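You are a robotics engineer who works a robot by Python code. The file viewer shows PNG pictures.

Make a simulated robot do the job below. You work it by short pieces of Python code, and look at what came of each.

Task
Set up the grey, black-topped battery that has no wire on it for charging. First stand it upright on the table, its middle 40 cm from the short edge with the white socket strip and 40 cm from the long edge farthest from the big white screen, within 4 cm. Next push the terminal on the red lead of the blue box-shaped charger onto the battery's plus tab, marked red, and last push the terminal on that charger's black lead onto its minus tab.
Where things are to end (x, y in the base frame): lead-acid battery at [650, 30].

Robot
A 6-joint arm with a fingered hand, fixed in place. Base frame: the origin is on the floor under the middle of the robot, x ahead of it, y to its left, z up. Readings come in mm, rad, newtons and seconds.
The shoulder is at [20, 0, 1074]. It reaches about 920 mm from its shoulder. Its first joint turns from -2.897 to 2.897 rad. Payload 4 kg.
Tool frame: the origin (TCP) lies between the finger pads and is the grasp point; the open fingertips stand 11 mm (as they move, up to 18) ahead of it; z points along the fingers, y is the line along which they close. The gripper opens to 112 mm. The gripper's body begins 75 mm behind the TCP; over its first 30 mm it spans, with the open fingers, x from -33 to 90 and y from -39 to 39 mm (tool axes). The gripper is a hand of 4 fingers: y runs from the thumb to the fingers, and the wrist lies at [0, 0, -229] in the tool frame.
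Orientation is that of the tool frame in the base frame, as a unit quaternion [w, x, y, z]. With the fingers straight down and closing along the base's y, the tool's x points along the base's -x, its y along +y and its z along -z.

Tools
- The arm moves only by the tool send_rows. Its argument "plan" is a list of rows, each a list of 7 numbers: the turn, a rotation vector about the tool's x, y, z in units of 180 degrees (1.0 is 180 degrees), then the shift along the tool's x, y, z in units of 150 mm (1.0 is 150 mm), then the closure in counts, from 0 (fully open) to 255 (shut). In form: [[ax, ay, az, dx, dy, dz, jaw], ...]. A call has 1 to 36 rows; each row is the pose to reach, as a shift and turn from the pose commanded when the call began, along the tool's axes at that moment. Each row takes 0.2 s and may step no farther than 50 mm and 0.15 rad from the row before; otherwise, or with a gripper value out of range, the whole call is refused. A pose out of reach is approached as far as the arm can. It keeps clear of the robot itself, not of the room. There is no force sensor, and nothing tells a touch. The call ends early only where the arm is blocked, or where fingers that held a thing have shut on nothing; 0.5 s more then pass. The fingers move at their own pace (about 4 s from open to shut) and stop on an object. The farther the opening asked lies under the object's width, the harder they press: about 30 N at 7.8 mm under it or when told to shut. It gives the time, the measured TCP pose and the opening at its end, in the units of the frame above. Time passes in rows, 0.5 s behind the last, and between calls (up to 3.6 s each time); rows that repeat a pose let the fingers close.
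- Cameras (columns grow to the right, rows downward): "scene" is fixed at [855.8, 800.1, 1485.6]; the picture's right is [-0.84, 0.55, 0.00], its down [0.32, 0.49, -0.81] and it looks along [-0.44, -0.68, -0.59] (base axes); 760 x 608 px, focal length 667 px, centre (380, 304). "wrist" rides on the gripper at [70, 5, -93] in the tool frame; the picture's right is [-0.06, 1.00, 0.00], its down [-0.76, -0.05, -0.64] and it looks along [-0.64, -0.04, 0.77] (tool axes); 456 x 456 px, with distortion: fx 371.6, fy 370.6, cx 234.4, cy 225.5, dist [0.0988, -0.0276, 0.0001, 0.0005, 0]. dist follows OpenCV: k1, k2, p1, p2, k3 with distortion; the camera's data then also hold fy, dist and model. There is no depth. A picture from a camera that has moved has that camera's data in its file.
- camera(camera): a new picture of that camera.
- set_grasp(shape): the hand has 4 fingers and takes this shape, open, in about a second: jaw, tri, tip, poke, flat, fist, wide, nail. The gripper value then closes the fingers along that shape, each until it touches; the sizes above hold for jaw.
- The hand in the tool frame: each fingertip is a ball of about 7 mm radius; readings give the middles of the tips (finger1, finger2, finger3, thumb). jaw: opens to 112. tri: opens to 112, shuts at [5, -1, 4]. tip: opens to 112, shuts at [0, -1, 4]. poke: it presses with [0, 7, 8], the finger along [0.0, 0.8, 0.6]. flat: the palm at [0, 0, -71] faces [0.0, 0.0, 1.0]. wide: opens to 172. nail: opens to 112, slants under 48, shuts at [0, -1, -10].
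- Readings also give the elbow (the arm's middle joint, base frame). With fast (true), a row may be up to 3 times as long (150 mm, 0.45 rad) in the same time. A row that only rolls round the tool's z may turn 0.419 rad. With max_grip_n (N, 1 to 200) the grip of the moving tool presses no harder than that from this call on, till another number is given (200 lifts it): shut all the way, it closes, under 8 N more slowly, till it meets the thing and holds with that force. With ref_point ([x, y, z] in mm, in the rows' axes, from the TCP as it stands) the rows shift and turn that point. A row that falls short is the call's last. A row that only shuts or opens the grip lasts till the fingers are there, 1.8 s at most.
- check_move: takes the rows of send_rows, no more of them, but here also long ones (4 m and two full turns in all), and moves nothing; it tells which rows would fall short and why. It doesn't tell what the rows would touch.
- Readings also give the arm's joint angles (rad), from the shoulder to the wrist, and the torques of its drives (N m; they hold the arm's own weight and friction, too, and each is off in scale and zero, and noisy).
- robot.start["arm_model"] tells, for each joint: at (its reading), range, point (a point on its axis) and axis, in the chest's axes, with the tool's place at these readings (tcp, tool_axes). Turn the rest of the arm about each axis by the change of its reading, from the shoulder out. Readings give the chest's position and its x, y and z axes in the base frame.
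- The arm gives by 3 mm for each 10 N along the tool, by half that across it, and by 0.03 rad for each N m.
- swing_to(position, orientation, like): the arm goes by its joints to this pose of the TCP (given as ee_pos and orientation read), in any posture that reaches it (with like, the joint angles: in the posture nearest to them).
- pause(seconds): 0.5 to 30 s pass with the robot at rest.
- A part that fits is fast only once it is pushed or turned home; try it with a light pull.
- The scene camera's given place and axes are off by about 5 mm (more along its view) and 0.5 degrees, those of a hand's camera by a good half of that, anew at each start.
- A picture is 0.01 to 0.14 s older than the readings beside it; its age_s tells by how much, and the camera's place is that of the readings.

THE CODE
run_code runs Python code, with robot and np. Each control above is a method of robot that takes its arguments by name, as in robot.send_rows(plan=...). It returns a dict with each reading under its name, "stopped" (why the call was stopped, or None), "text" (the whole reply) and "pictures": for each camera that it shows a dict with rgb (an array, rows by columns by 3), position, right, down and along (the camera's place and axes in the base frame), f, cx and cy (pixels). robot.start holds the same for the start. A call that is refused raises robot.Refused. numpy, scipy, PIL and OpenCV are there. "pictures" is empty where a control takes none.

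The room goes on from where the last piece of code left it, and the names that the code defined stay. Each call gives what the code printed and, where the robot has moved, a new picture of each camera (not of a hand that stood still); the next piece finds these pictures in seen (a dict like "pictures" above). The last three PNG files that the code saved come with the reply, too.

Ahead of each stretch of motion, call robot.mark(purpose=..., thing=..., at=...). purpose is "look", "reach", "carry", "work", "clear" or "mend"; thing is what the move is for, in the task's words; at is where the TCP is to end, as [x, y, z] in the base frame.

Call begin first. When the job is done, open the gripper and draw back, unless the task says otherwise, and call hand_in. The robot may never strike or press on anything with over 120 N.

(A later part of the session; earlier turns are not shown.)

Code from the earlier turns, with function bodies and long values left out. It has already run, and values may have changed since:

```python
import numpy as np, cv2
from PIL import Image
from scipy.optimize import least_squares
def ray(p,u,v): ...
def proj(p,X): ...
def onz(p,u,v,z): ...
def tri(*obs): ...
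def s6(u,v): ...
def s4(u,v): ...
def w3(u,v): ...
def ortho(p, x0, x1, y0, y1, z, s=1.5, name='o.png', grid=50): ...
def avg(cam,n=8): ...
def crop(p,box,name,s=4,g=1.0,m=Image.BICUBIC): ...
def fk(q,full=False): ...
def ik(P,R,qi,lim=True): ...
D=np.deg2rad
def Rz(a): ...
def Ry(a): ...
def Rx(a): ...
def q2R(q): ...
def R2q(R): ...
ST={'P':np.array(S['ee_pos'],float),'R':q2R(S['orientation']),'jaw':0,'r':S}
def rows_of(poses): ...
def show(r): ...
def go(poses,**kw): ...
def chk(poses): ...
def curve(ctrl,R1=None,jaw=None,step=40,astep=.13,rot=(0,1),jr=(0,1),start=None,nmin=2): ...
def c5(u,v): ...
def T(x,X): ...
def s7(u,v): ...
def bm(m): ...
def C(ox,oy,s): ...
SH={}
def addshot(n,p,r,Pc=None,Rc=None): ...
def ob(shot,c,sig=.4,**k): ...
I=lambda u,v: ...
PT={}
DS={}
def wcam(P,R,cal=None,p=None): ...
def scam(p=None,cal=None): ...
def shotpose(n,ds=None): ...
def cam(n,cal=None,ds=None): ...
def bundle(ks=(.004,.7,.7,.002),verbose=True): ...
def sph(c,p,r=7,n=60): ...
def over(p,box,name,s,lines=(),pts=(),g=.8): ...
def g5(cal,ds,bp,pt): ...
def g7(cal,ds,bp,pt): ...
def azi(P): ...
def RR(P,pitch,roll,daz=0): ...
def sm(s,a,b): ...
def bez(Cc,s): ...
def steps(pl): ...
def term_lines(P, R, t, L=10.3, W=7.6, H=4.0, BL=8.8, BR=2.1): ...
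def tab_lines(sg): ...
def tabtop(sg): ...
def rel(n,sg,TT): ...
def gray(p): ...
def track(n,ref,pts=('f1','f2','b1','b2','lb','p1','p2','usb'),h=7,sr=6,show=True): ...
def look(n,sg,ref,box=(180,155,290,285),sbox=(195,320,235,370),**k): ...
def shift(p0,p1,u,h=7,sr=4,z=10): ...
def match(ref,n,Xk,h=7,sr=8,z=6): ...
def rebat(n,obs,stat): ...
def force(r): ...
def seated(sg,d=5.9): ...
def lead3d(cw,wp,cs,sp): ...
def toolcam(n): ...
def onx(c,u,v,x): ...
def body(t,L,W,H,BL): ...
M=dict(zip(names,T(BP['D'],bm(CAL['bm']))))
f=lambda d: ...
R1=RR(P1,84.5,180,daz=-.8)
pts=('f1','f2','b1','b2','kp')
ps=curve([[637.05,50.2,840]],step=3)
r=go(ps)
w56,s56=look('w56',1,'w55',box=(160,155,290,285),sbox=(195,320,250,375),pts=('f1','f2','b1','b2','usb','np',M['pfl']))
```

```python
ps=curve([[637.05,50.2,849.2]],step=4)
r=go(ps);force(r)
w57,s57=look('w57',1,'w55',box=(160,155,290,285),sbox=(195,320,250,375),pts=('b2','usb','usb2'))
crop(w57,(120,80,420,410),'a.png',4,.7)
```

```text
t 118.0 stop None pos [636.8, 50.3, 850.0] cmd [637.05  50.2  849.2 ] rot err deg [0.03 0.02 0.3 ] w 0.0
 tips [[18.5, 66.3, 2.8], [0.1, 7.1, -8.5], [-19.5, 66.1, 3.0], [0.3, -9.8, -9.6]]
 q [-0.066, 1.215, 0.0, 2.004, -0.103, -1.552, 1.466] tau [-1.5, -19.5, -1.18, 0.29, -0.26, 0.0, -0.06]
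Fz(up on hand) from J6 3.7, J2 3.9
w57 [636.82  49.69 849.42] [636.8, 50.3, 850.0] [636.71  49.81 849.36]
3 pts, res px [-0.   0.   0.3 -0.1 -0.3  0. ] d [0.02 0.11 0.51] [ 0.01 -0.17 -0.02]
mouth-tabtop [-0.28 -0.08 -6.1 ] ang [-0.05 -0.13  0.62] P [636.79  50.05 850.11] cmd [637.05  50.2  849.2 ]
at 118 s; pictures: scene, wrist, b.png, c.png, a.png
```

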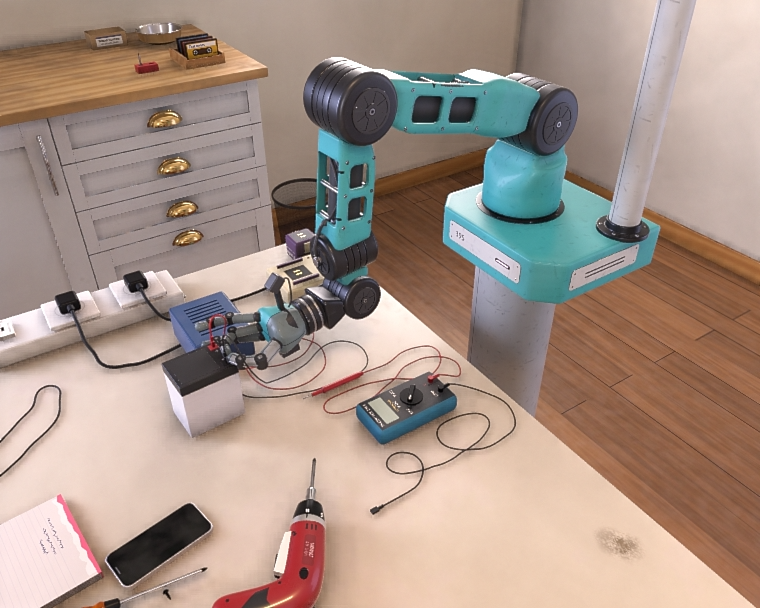

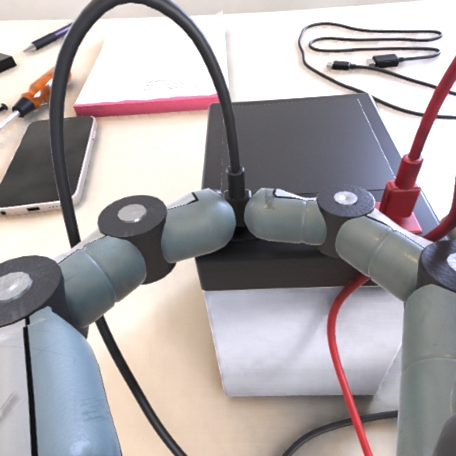

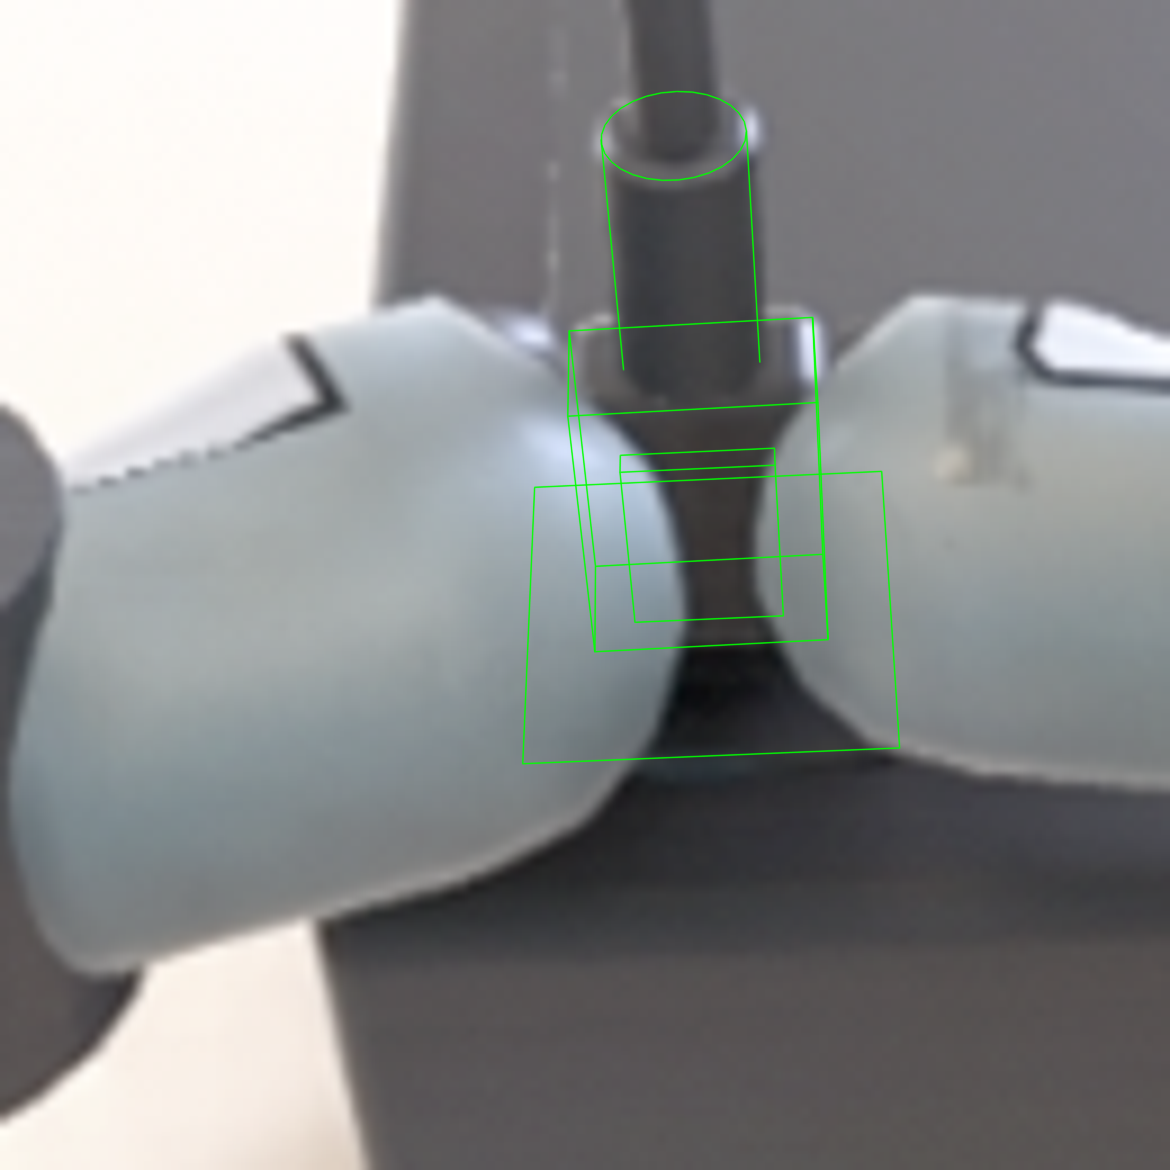

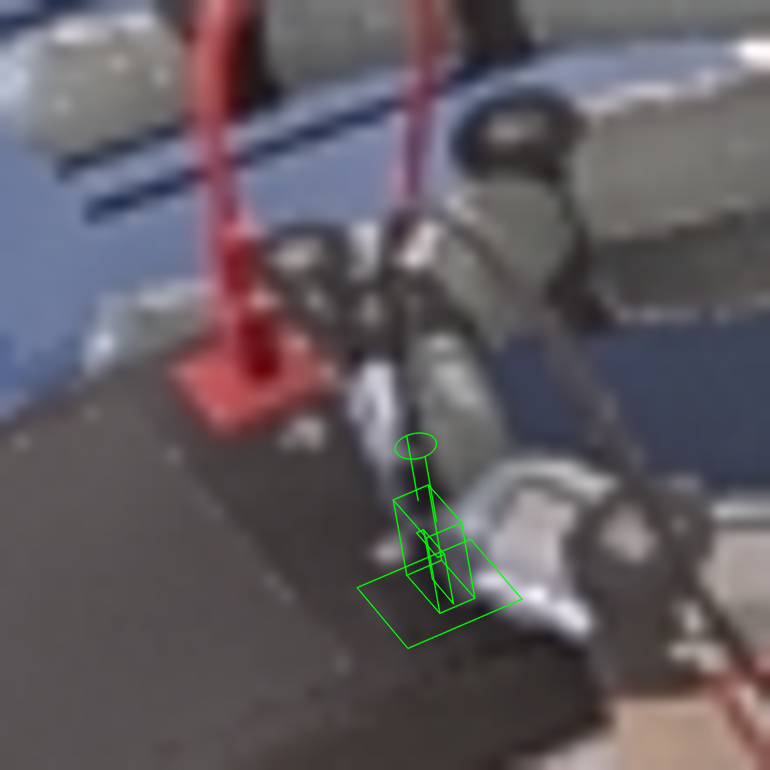

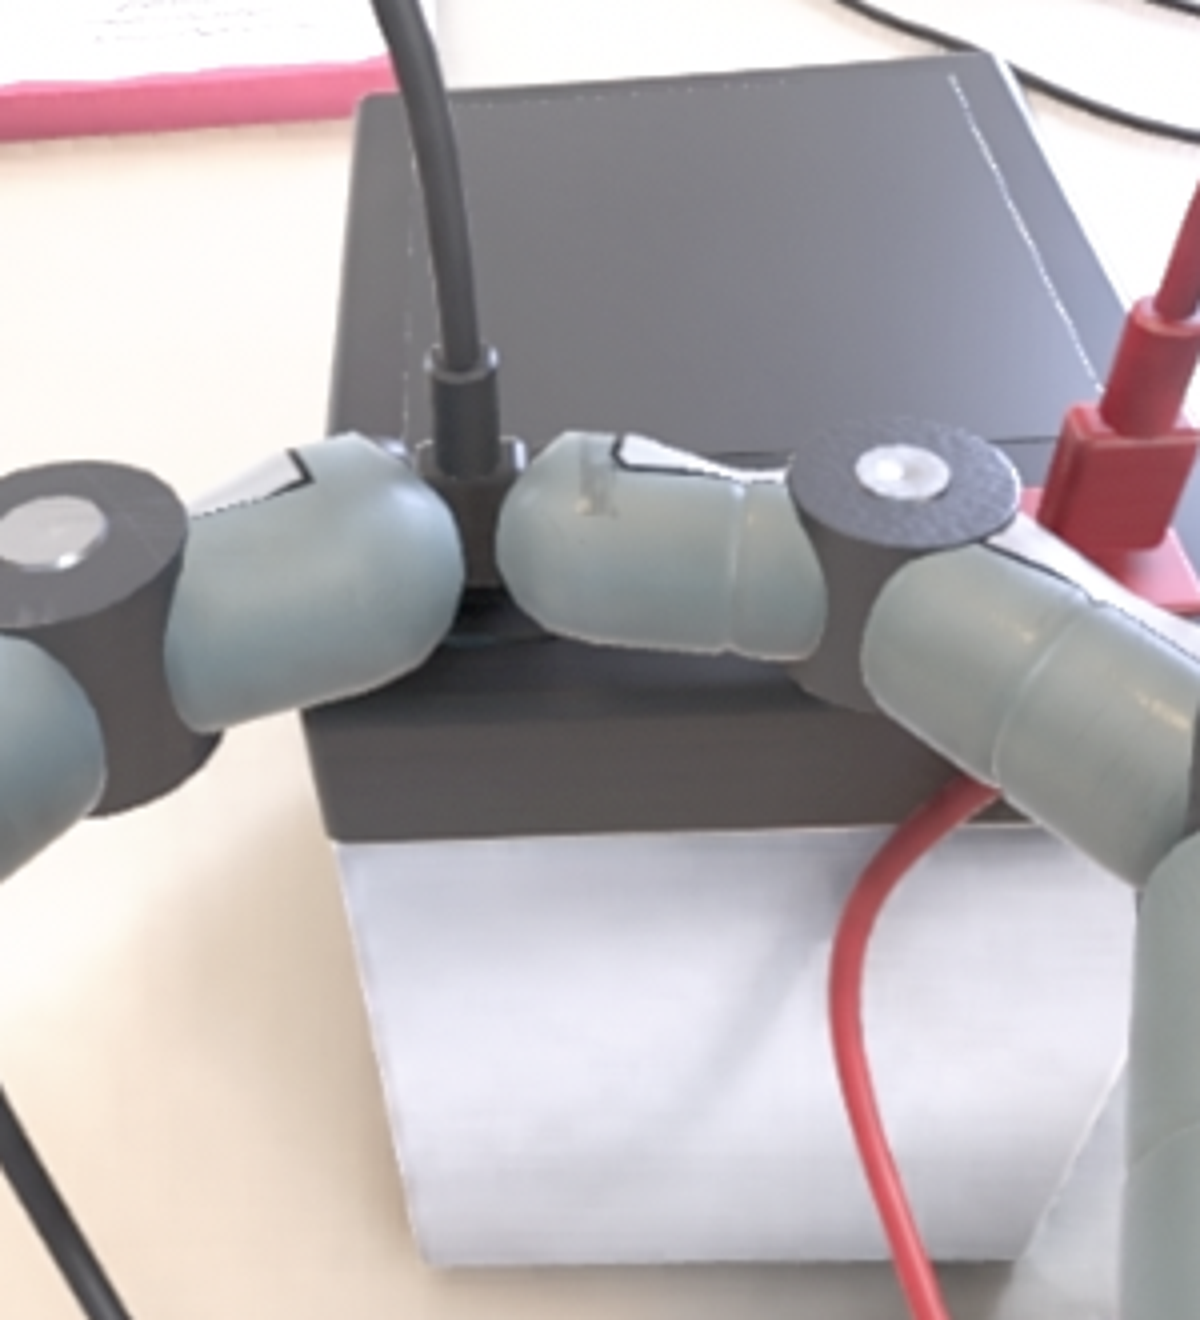

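```python
r=go([(np.array([637.05,50.2,851.1]),R1,255)]);force(r)
pts=('f1','f2','b1','b2','usb','usb2','p2')
w58,s58=look('w58',1,'w57',box=(160,155,290,285),sbox=(195,320,250,375),pts=pts)
for n in list(SH.keys()):
    rr=SH[n]['r']
    if abs(rr['ee_pos'][0]-640)<8 and rr['ee_pos'][2]<862 and rr['ee_pos'][1]<20:
        print(n,rr['time_s'],rr['ee_pos'],shotpose(n)[0].round(2),end=' ');force(rr)
```

```text
t 118.3 stop None pos [636.8, 50.3, 850.3] cmd [637.05  50.2  851.1 ] rot err deg [0.02 0.18 0.13] w 0.0
 tips [[18.5, 66.3, 2.8], [0.1, 7.1, -8.5], [-19.5, 66.1, 3.0], [0.3, -9.8, -9.6]]
 q [-0.065, 1.211, 0.0, 2.005, -0.105, -1.548, 1.464] tau [-1.15, -23.09, -1.01, -0.3, -0.29, -1.15, -0.01]
Fz(up on hand) from J6 -1.3, J2 -1.9
w58 [638.19  49.68 849.35] [636.8, 50.3, 850.3] [637.22  49.49 850.71]
7 pts, res px [ 0.5  0.4 -0.1 -0.3  0.3 -0.1 -0.1  0.  -0.2  0.1  0.  -0.1 -0.1  0.1] d [-0.56  0.19  0.08] [ 0.06 -0.21  0.01]
mouth-tabtop [-0.23 -0.11 -6.01] ang [-0.01 -0.06  0.59] P [636.85  50.02 850.2 ] cmd [637.05  50.2  851.1 ]
w12 36.8 [640.6, 4.2, 858.6] [640.42   5.26 858.41] Fz(up on hand) from J6 -0.4, J2 -0.0
w13 37.5 [642.9, 6.8, 855.4] [642.06   7.25 856.07] Fz(up on hand) from J6 0.2, J2 -0.4
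w14 38.0 [640.1, 6.6, 856.2] [640.68   7.03 856.04] Fz(up on hand) from J6 -0.3, J2 -0.5
w15 38.9 [639.8, 6.0, 856.3] [639.31   6.36 855.47] Fz(up on hand) from J6 4.6, J2 3.6
w16 39.6 [639.8, 6.0, 856.4] [639.25   6.34 855.58] Fz(up on hand) from J6 2.6, J2 3.1
w17 40.5 [641.3, 4.9, 854.2] [641.     6.24 854.39] Fz(up on hand) from J6 0.3, J2 0.6
w18 41.6 [640.5, 5.6, 848.6] [640.77   6.26 848.95] Fz(up on hand) from J6 0.6, J2 -0.0
w19 42.7 [640.9, 6.1, 847.0] [641.13   6.42 848.26] Fz(up on hand) from J6 17.8, J2 18.5
w20 43.6 [640.8, 6.1, 850.7] [640.67   6.47 849.56] Fz(up on hand) from J6 -2.8, J2 -4.7
w21 44.4 [640.8, 5.0, 854.0] [640.5    7.11 853.82] Fz(up on hand) from J6 0.4, J2 0.1
w22 45.4 [641.9, 6.1, 859.5] [641.58   6.8  860.27] Fz(up on hand) from J6 0.5, J2 -0.7
w23 46.1 [639.6, 5.0, 856.4] [641.44   6.11 857.  ] Fz(up on hand) from J6 0.2, J2 0.5
w24 47.1 [640.7, 4.4, 852.0] [640.65   5.96 852.44] Fz(up on hand) from J6 -0.0, J2 0.8
w25 48.5 [641.2, 6.4, 848.6] [641.14   6.52 848.07] Fz(up on hand) from J6 20.2, J2 21.3
w26 49.4 [639.9, 4.7, 849.7] [641.05   6.26 849.41] Fz(up on hand) from J6 2.6, J2 3.5
w27 50.0 [639.7, 4.5, 849.8] [640.85   6.1  849.75] Fz(up on hand) from J6 -1.2, J2 -3.3
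at 118 s; pictures: scene, wrist, b.png, c.png
```

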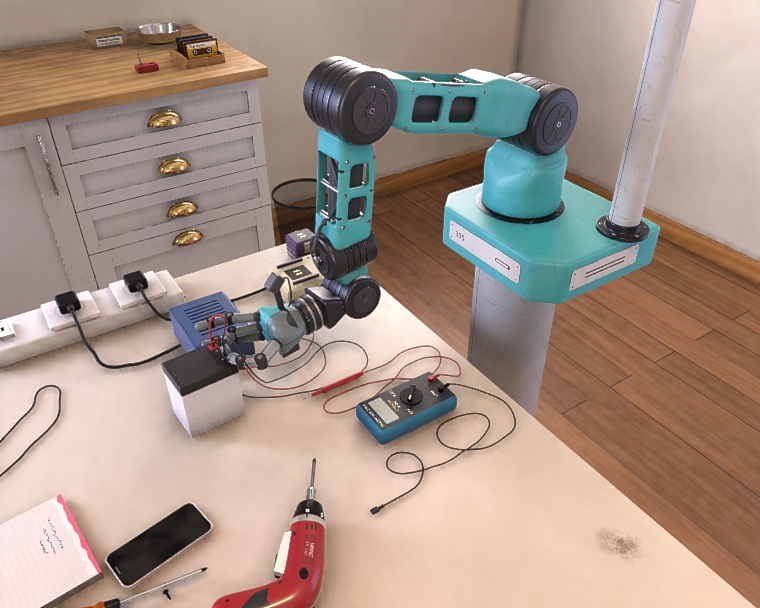

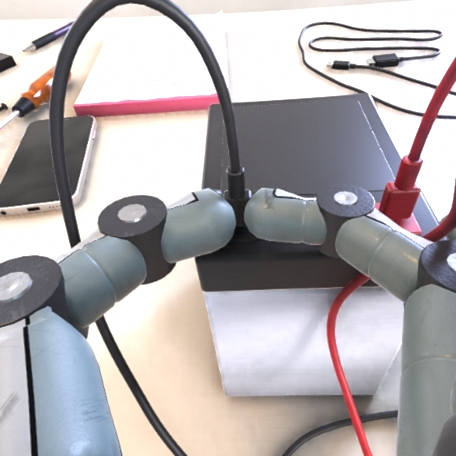

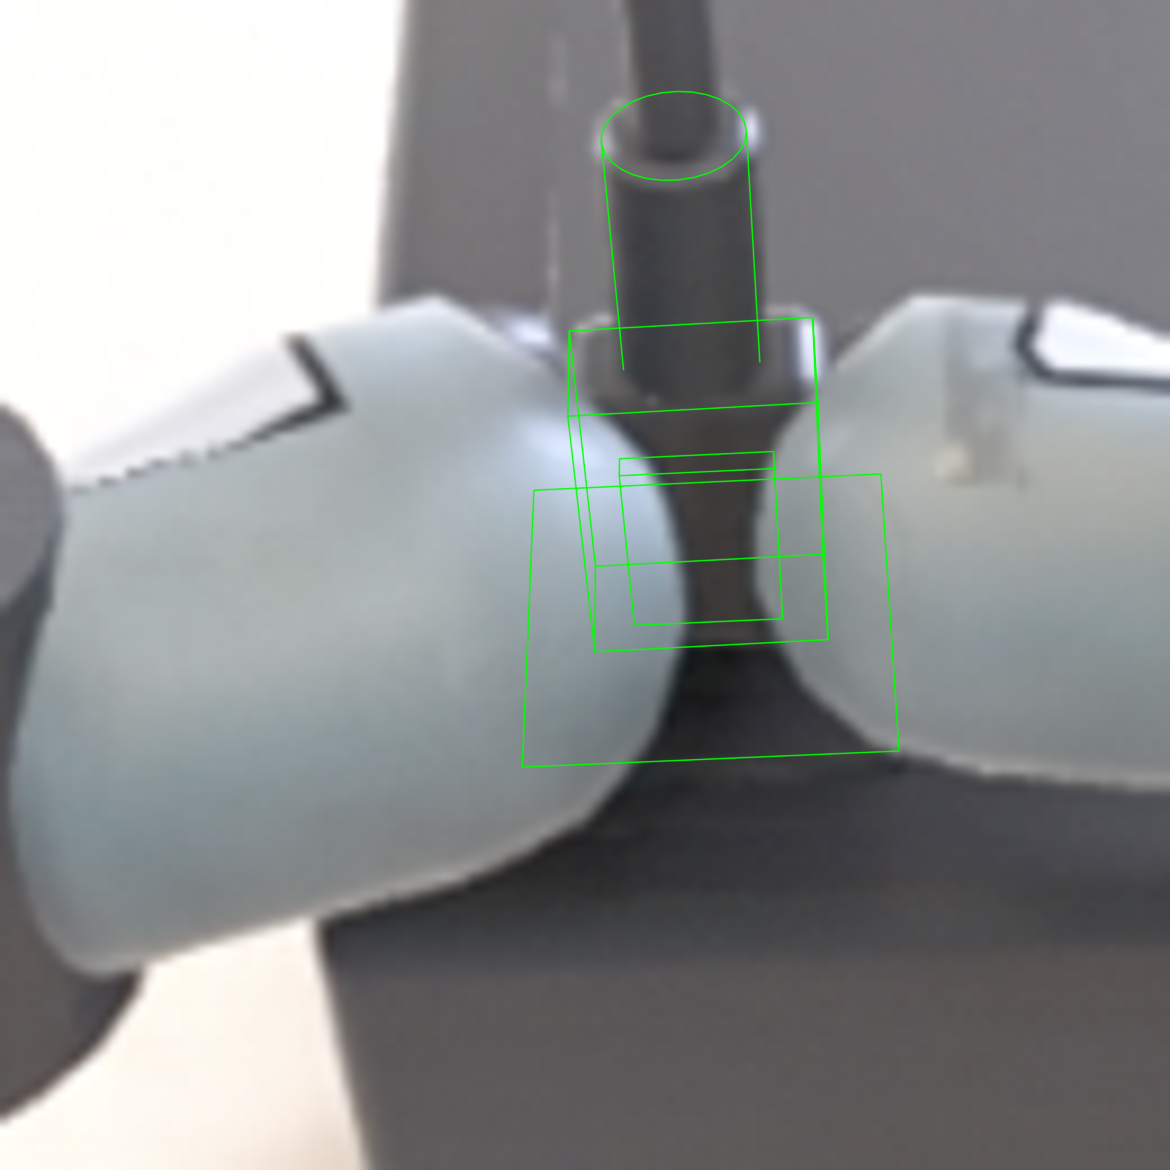

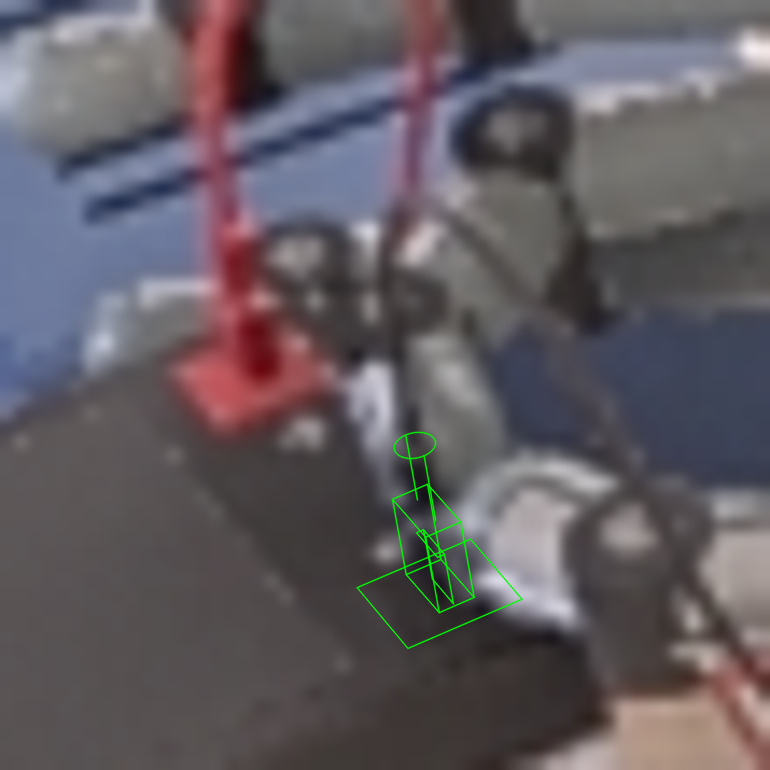

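```python
d=np.array([np.cos(D(3.7)),np.sin(D(3.7)),0])
P0=np.array([637.05,50.2,850.2]);P2=P0-50*d+[0,0,8]
robot.mark(purpose='clear',thing='terminal on the black lead',at=P2.round(1).tolist())
ps=[(P0,R1,255),(P0,R1,224)]
ps+=curve([P0-20*d+[0,0,2.5],P2],RR(P2,84.5,180,daz=-.8),step=10,start=ps[-1])
r=go(ps);force(r)
w59,_=avg('wrist',3);s59,_=avg('scene',4)
addshot('w59',w59,ST['r'],ST['P'],ST['R'])
crop(w59,(0,0,456,456),'a.png',2,.75)
crop(s59,(140,260,360,440),'c.png',5,.8)
```

```text
t 121.0 stop None pos [585.4, 46.7, 857.7] cmd [587.15  46.97 858.2 ] rot err deg [-0.06  0.17  0.14] w 14.0
 tips [[18.9, 84.7, -9.3], [0.2, 13.9, -9.8], [-19.2, 86.1, -10.4], [-0.1, -15.2, -11.6]]
 q [-0.075, 1.194, 0.0, 2.183, -0.049, -1.709, 1.522] tau [-0.23, -21.03, -1.07, -0.49, -0.02, -0.93, -0.04]
Fz(up on hand) from J6 -0.4, J2 1.4
w59 [586.44  47.17 858.35] [585.4, 46.7, 857.7] [587.15  46.97 858.2 ]
at 121 s; pictures: scene, wrist, a.png, c.png
```

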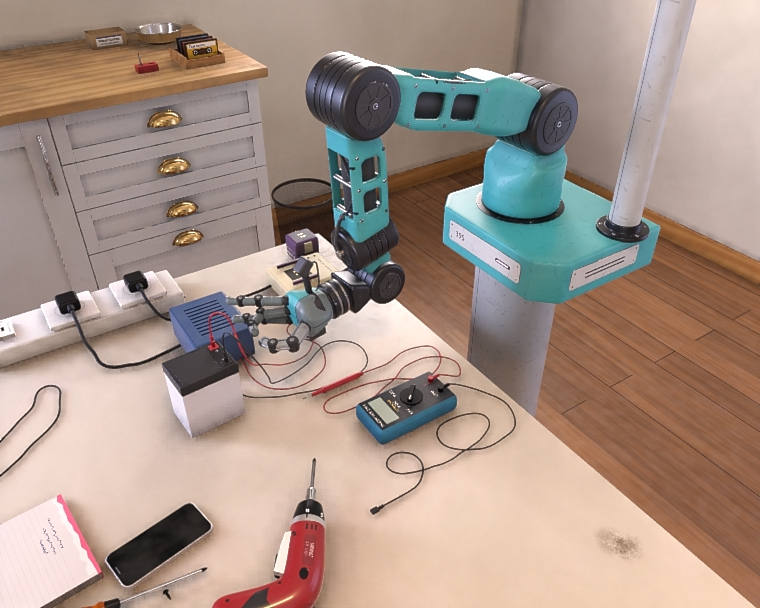

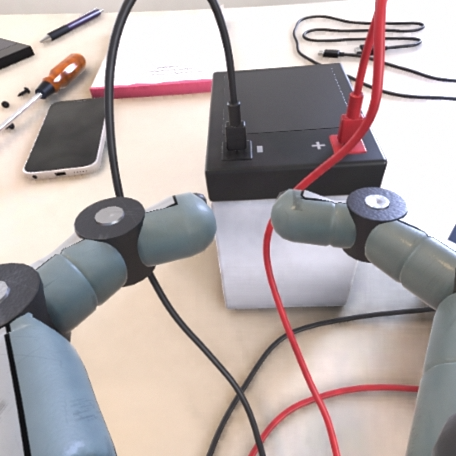

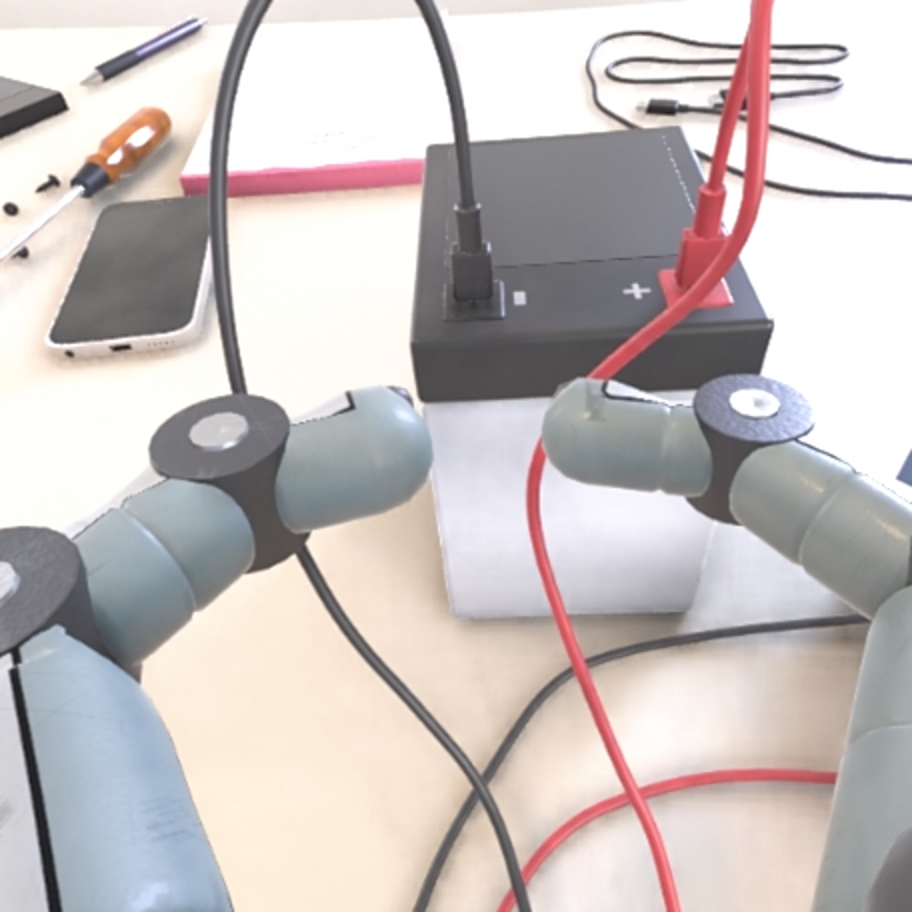

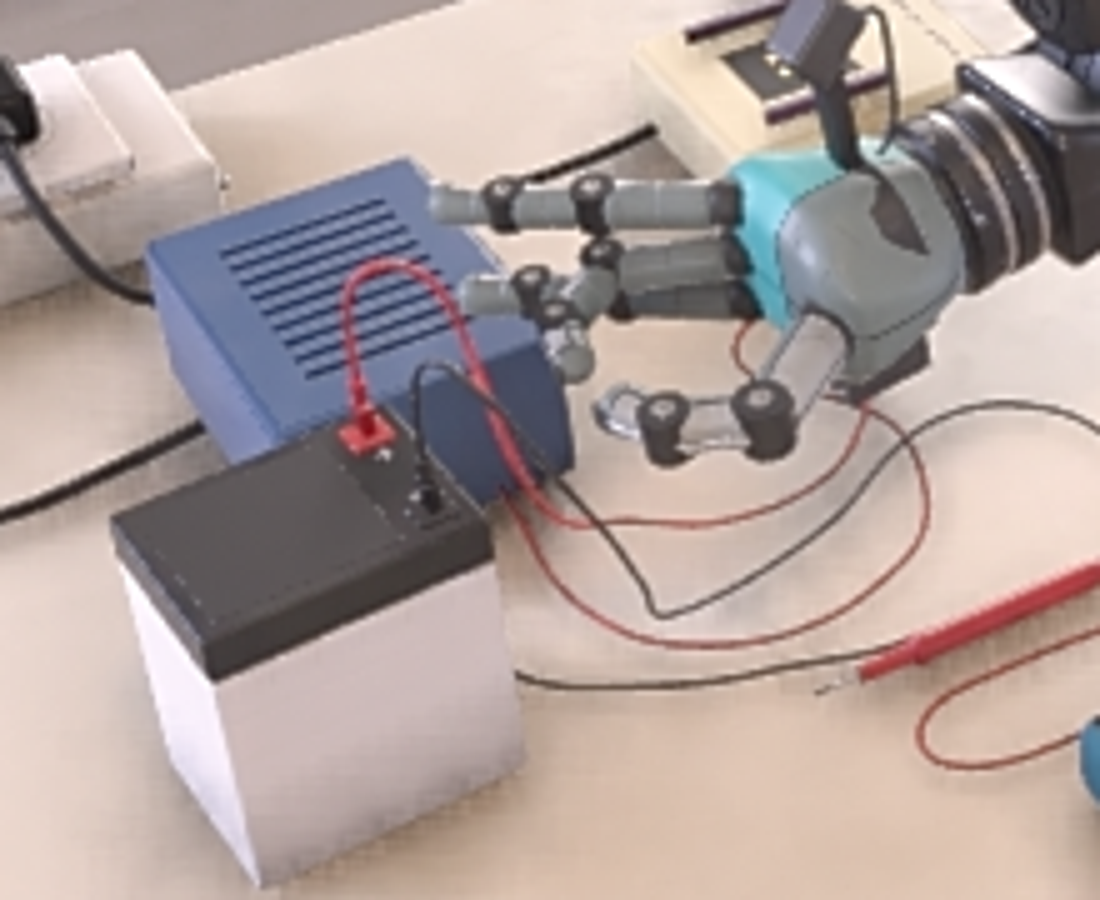

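```python
n='w59'
c2=C(0,0,2)
obs=[(M['minus'],c2(519.5,298),.3),(M['plus'],c2(636.5,291),.3),(PT['f1'],c2(680,126),1),(PT['f2'],c2(427,146),1),(PT['b2'],c2(453,617),1)]
X=np.array([o[0] for o in obs]);U=np.array([o[1] for o in obs]);S=np.array([o[2] for o in obs])[:,None]
f=lambda d:np.r_[((proj(cam(n,None,{n:d}),X)-U)/S).ravel(),d/[.8,.8,.8,.004,.004,.004]]
so=least_squares(f,np.zeros(6),x_scale=[1,1,1,.005,.005,.005]);DS[n]=so.x
print((so.fun[:-6].reshape(-1,2)*S).round(2),so.x[:3],np.rad2deg(so.x[3:]))
over(cam(n),(205,80,385,175),'b.png',7,seated(1)+seated(-1),pts=[M['plus'],M['minus']],g=.7)
crop(w59,(205,80,385,175),'a.png',7,.7)
over(scam(s59),(155,320,265,445),'c.png',8,seated(1)+seated(-1),pts=[PT[k] for k in('f1','f2','b1','b2','lb')]+[np.array([650,30,840.])])
print('battery middle',np.mean([PT[k][:2] for k in('f1','f2','b1','b2')],0))
```

```text
[[-0.06 -0.06]
 [ 0.01  0.  ]
 [ 0.26  0.52]
 [ 0.45 -0.3 ]
 [ 0.49  0.34]] [ 0.17 -0.54  0.38] [-0.06  0.04 -0.14]
battery middle [668.55  31.16]
at 121 s; pictures: b.png, a.png, c.png
```

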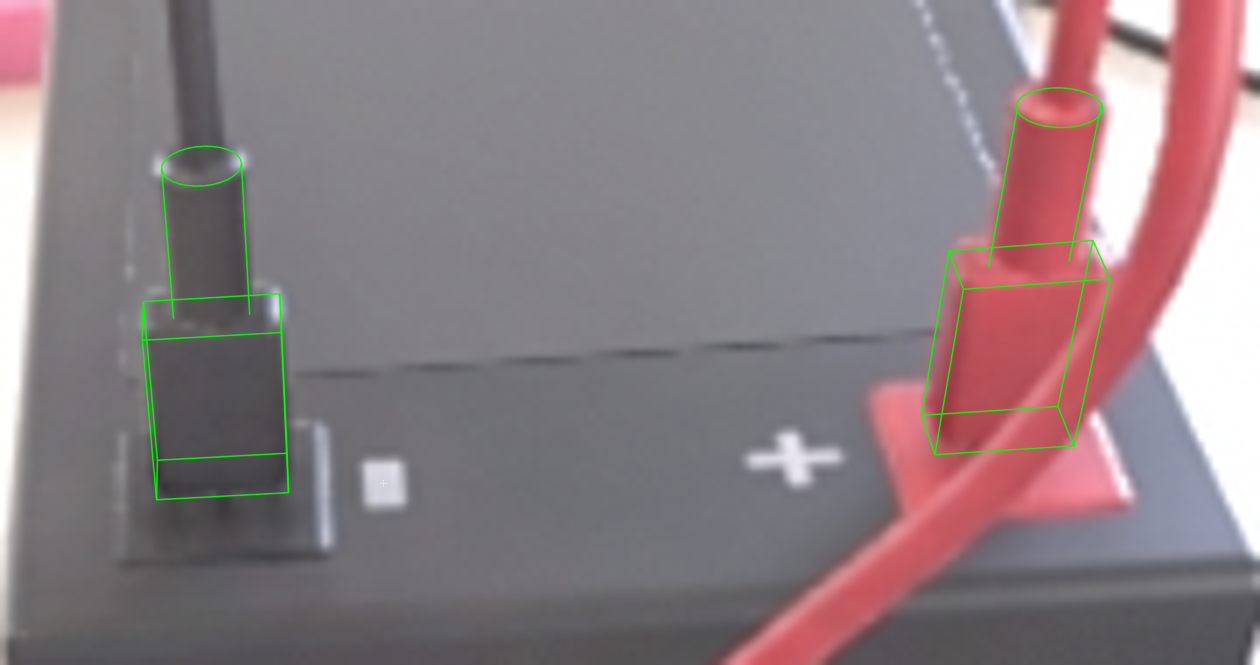

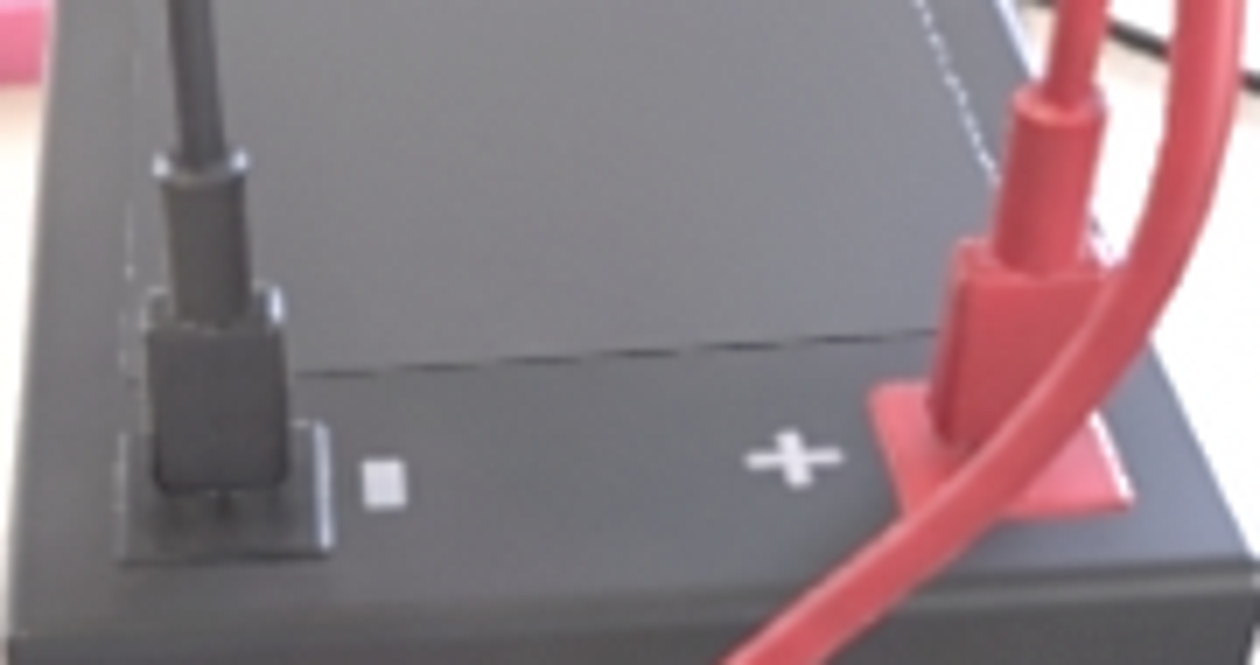

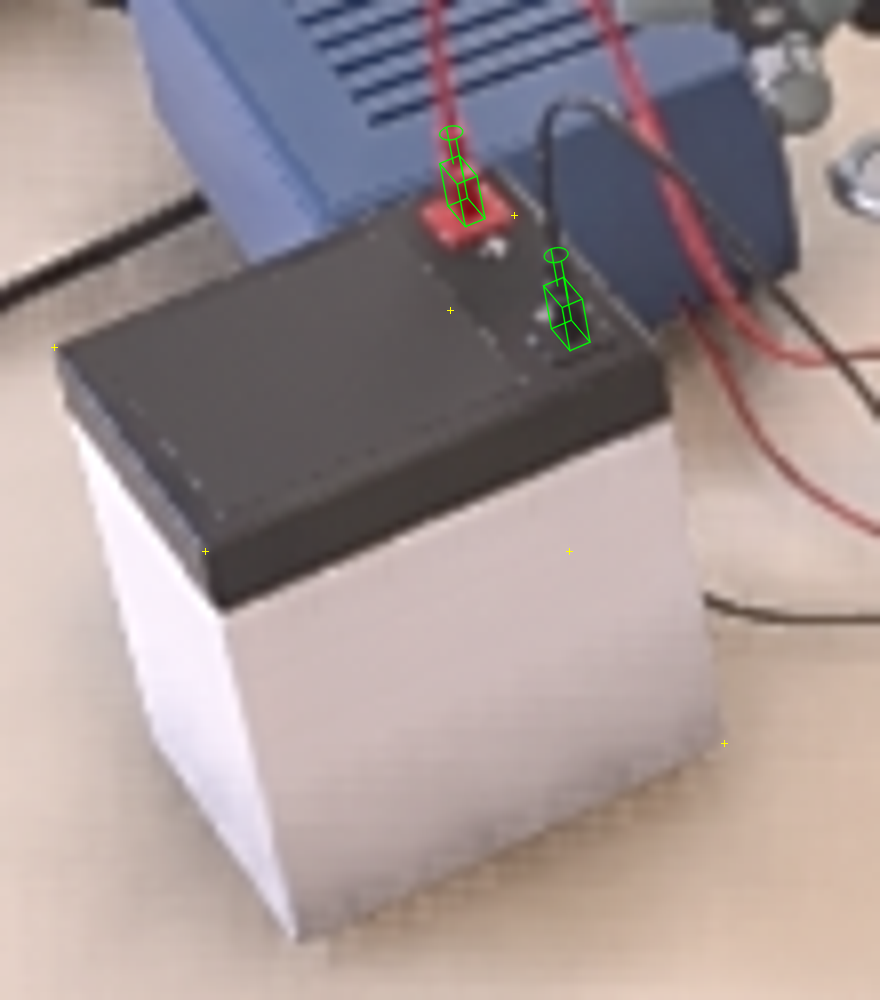

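```python
P3=np.array([548,44,945.]);R3=RR(P3,80,180,daz=-.8)
ps=curve([[555,44.6,875],P3],R3,jaw=0,step=9,jr=(.1,1))
print(len(ps));chk(ps)
```

```text
15
every row is in reach
fingertips at the last pose, as now bent (base frame): [[548.0, -42.0, 966.0], [539.0, 29.0, 947.0], [540.0, -43.0, 929.0], [536.0, 58.0, 947.0]]
at 121 s; pictures: scene, wrist
```

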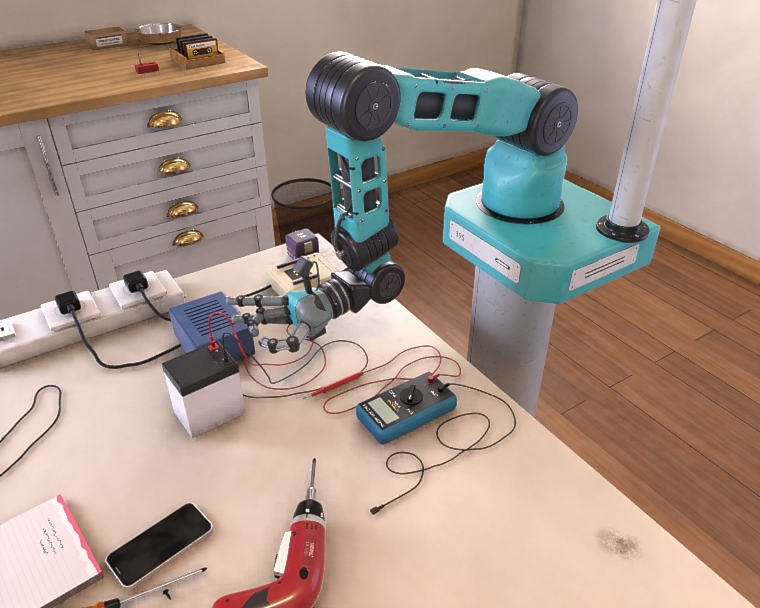

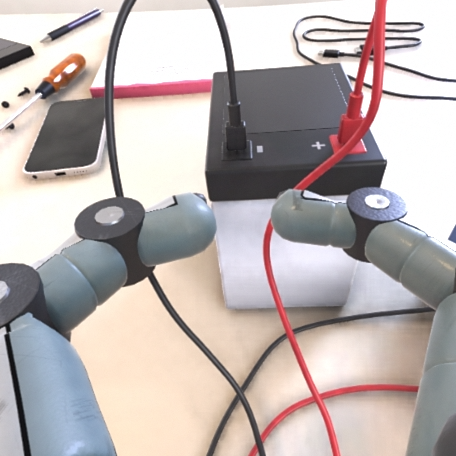

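```python
robot.mark(purpose='clear',thing='terminal on the black lead',at=P3.tolist())
r=go(ps)
s60,_=avg('scene',4);w60,_=avg('wrist',3)
s0=robot.start['pictures']['scene']
Image.fromarray(np.vstack([s0['rgb'][200:],s60['rgb'][200:]])).resize((1140,1224),Image.BICUBIC).save('c.png')
crop(w60,(0,0,456,456),'a.png',2,.75)
```

```text
t 124.5 stop None pos [547.4, 41.6, 945.7] cmd [548.  44. 945.] rot err deg [ 0.11 -0.25  0.12] w 83.0
 tips [[18.9, 84.7, -9.3], [-0.7, 44.1, 3.2], [-19.2, 86.1, -10.4], [-0.1, -44.2, 0.9]]
 q [-0.07, 0.901, 0.0, 2.442, -0.075, -1.6, 1.497] tau [0.01, -18.4, -1.02, -0.37, -0.08, -0.89, -0.03]
at 125 s; pictures: scene, wrist, c.png, a.png
```

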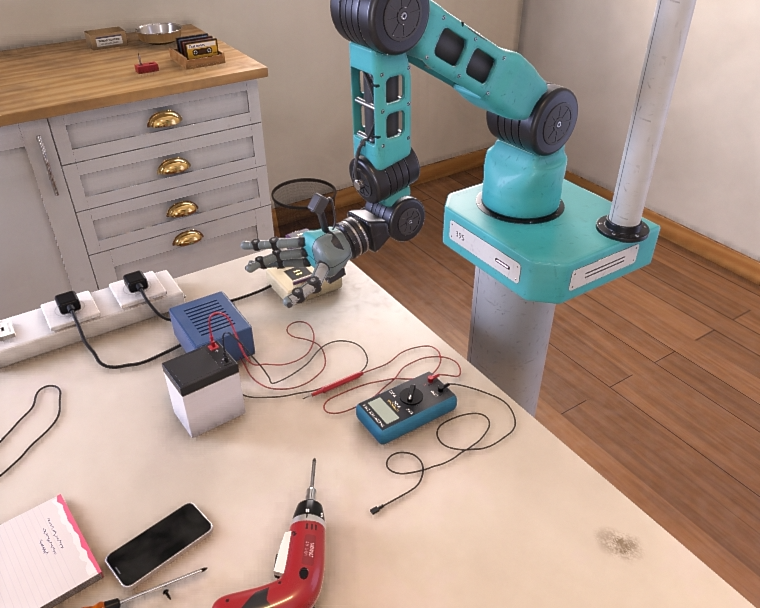

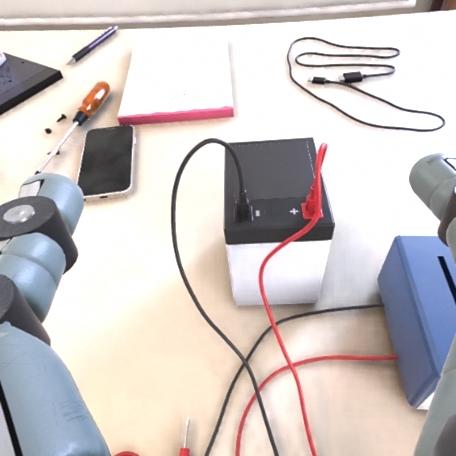

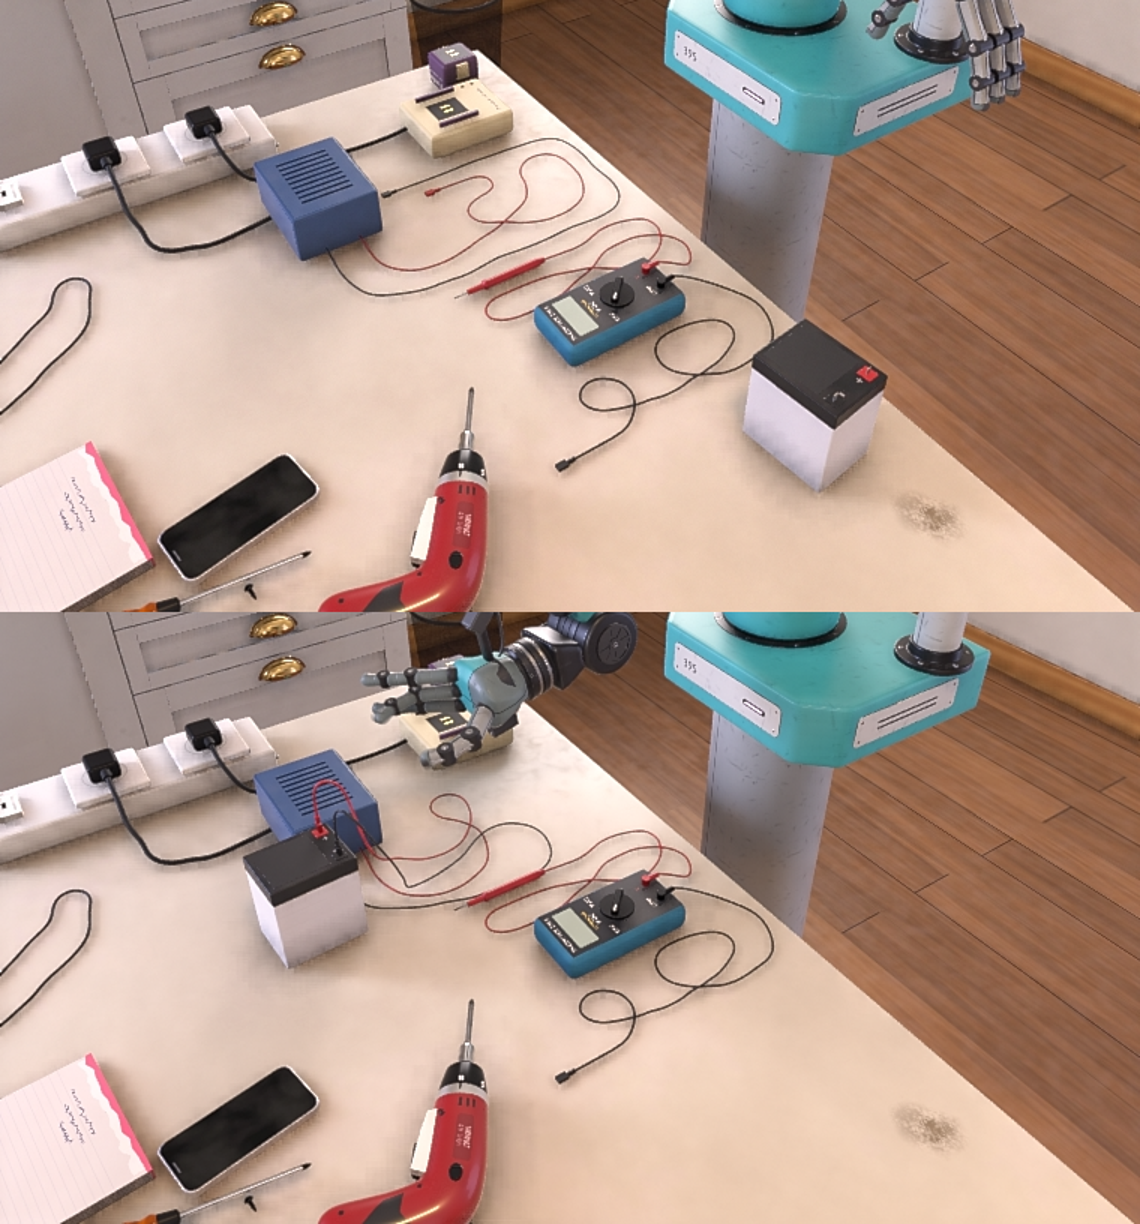

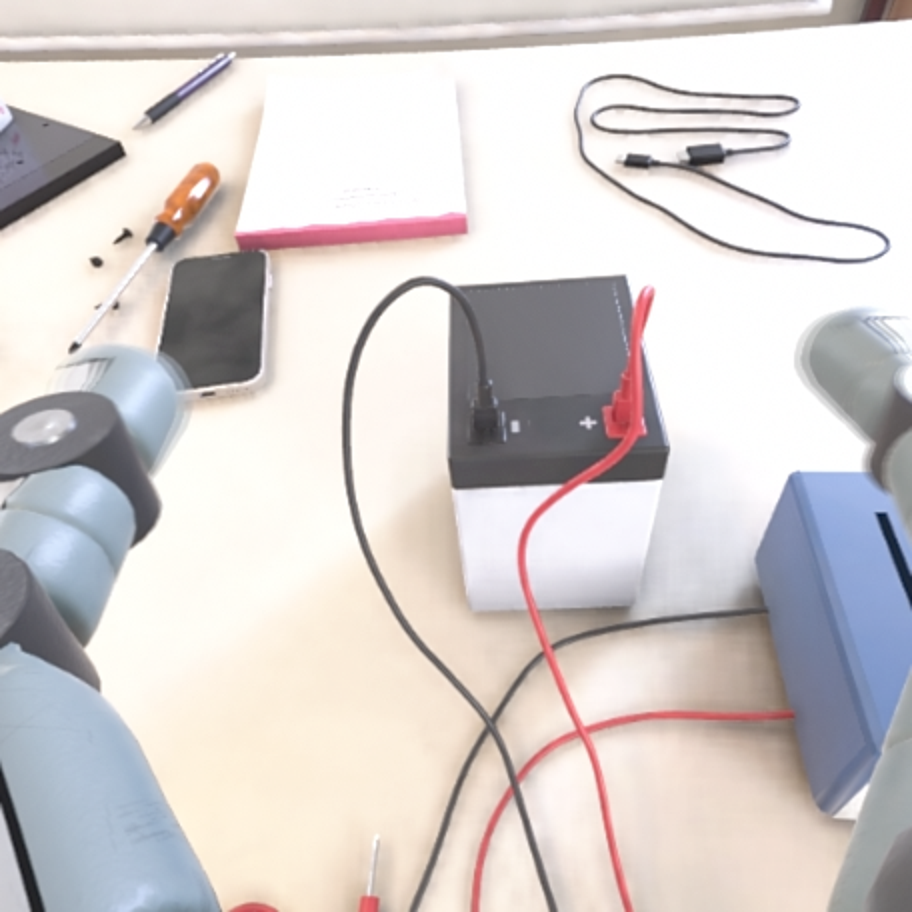

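Request:
hand_in()

```text
Handed in.
```

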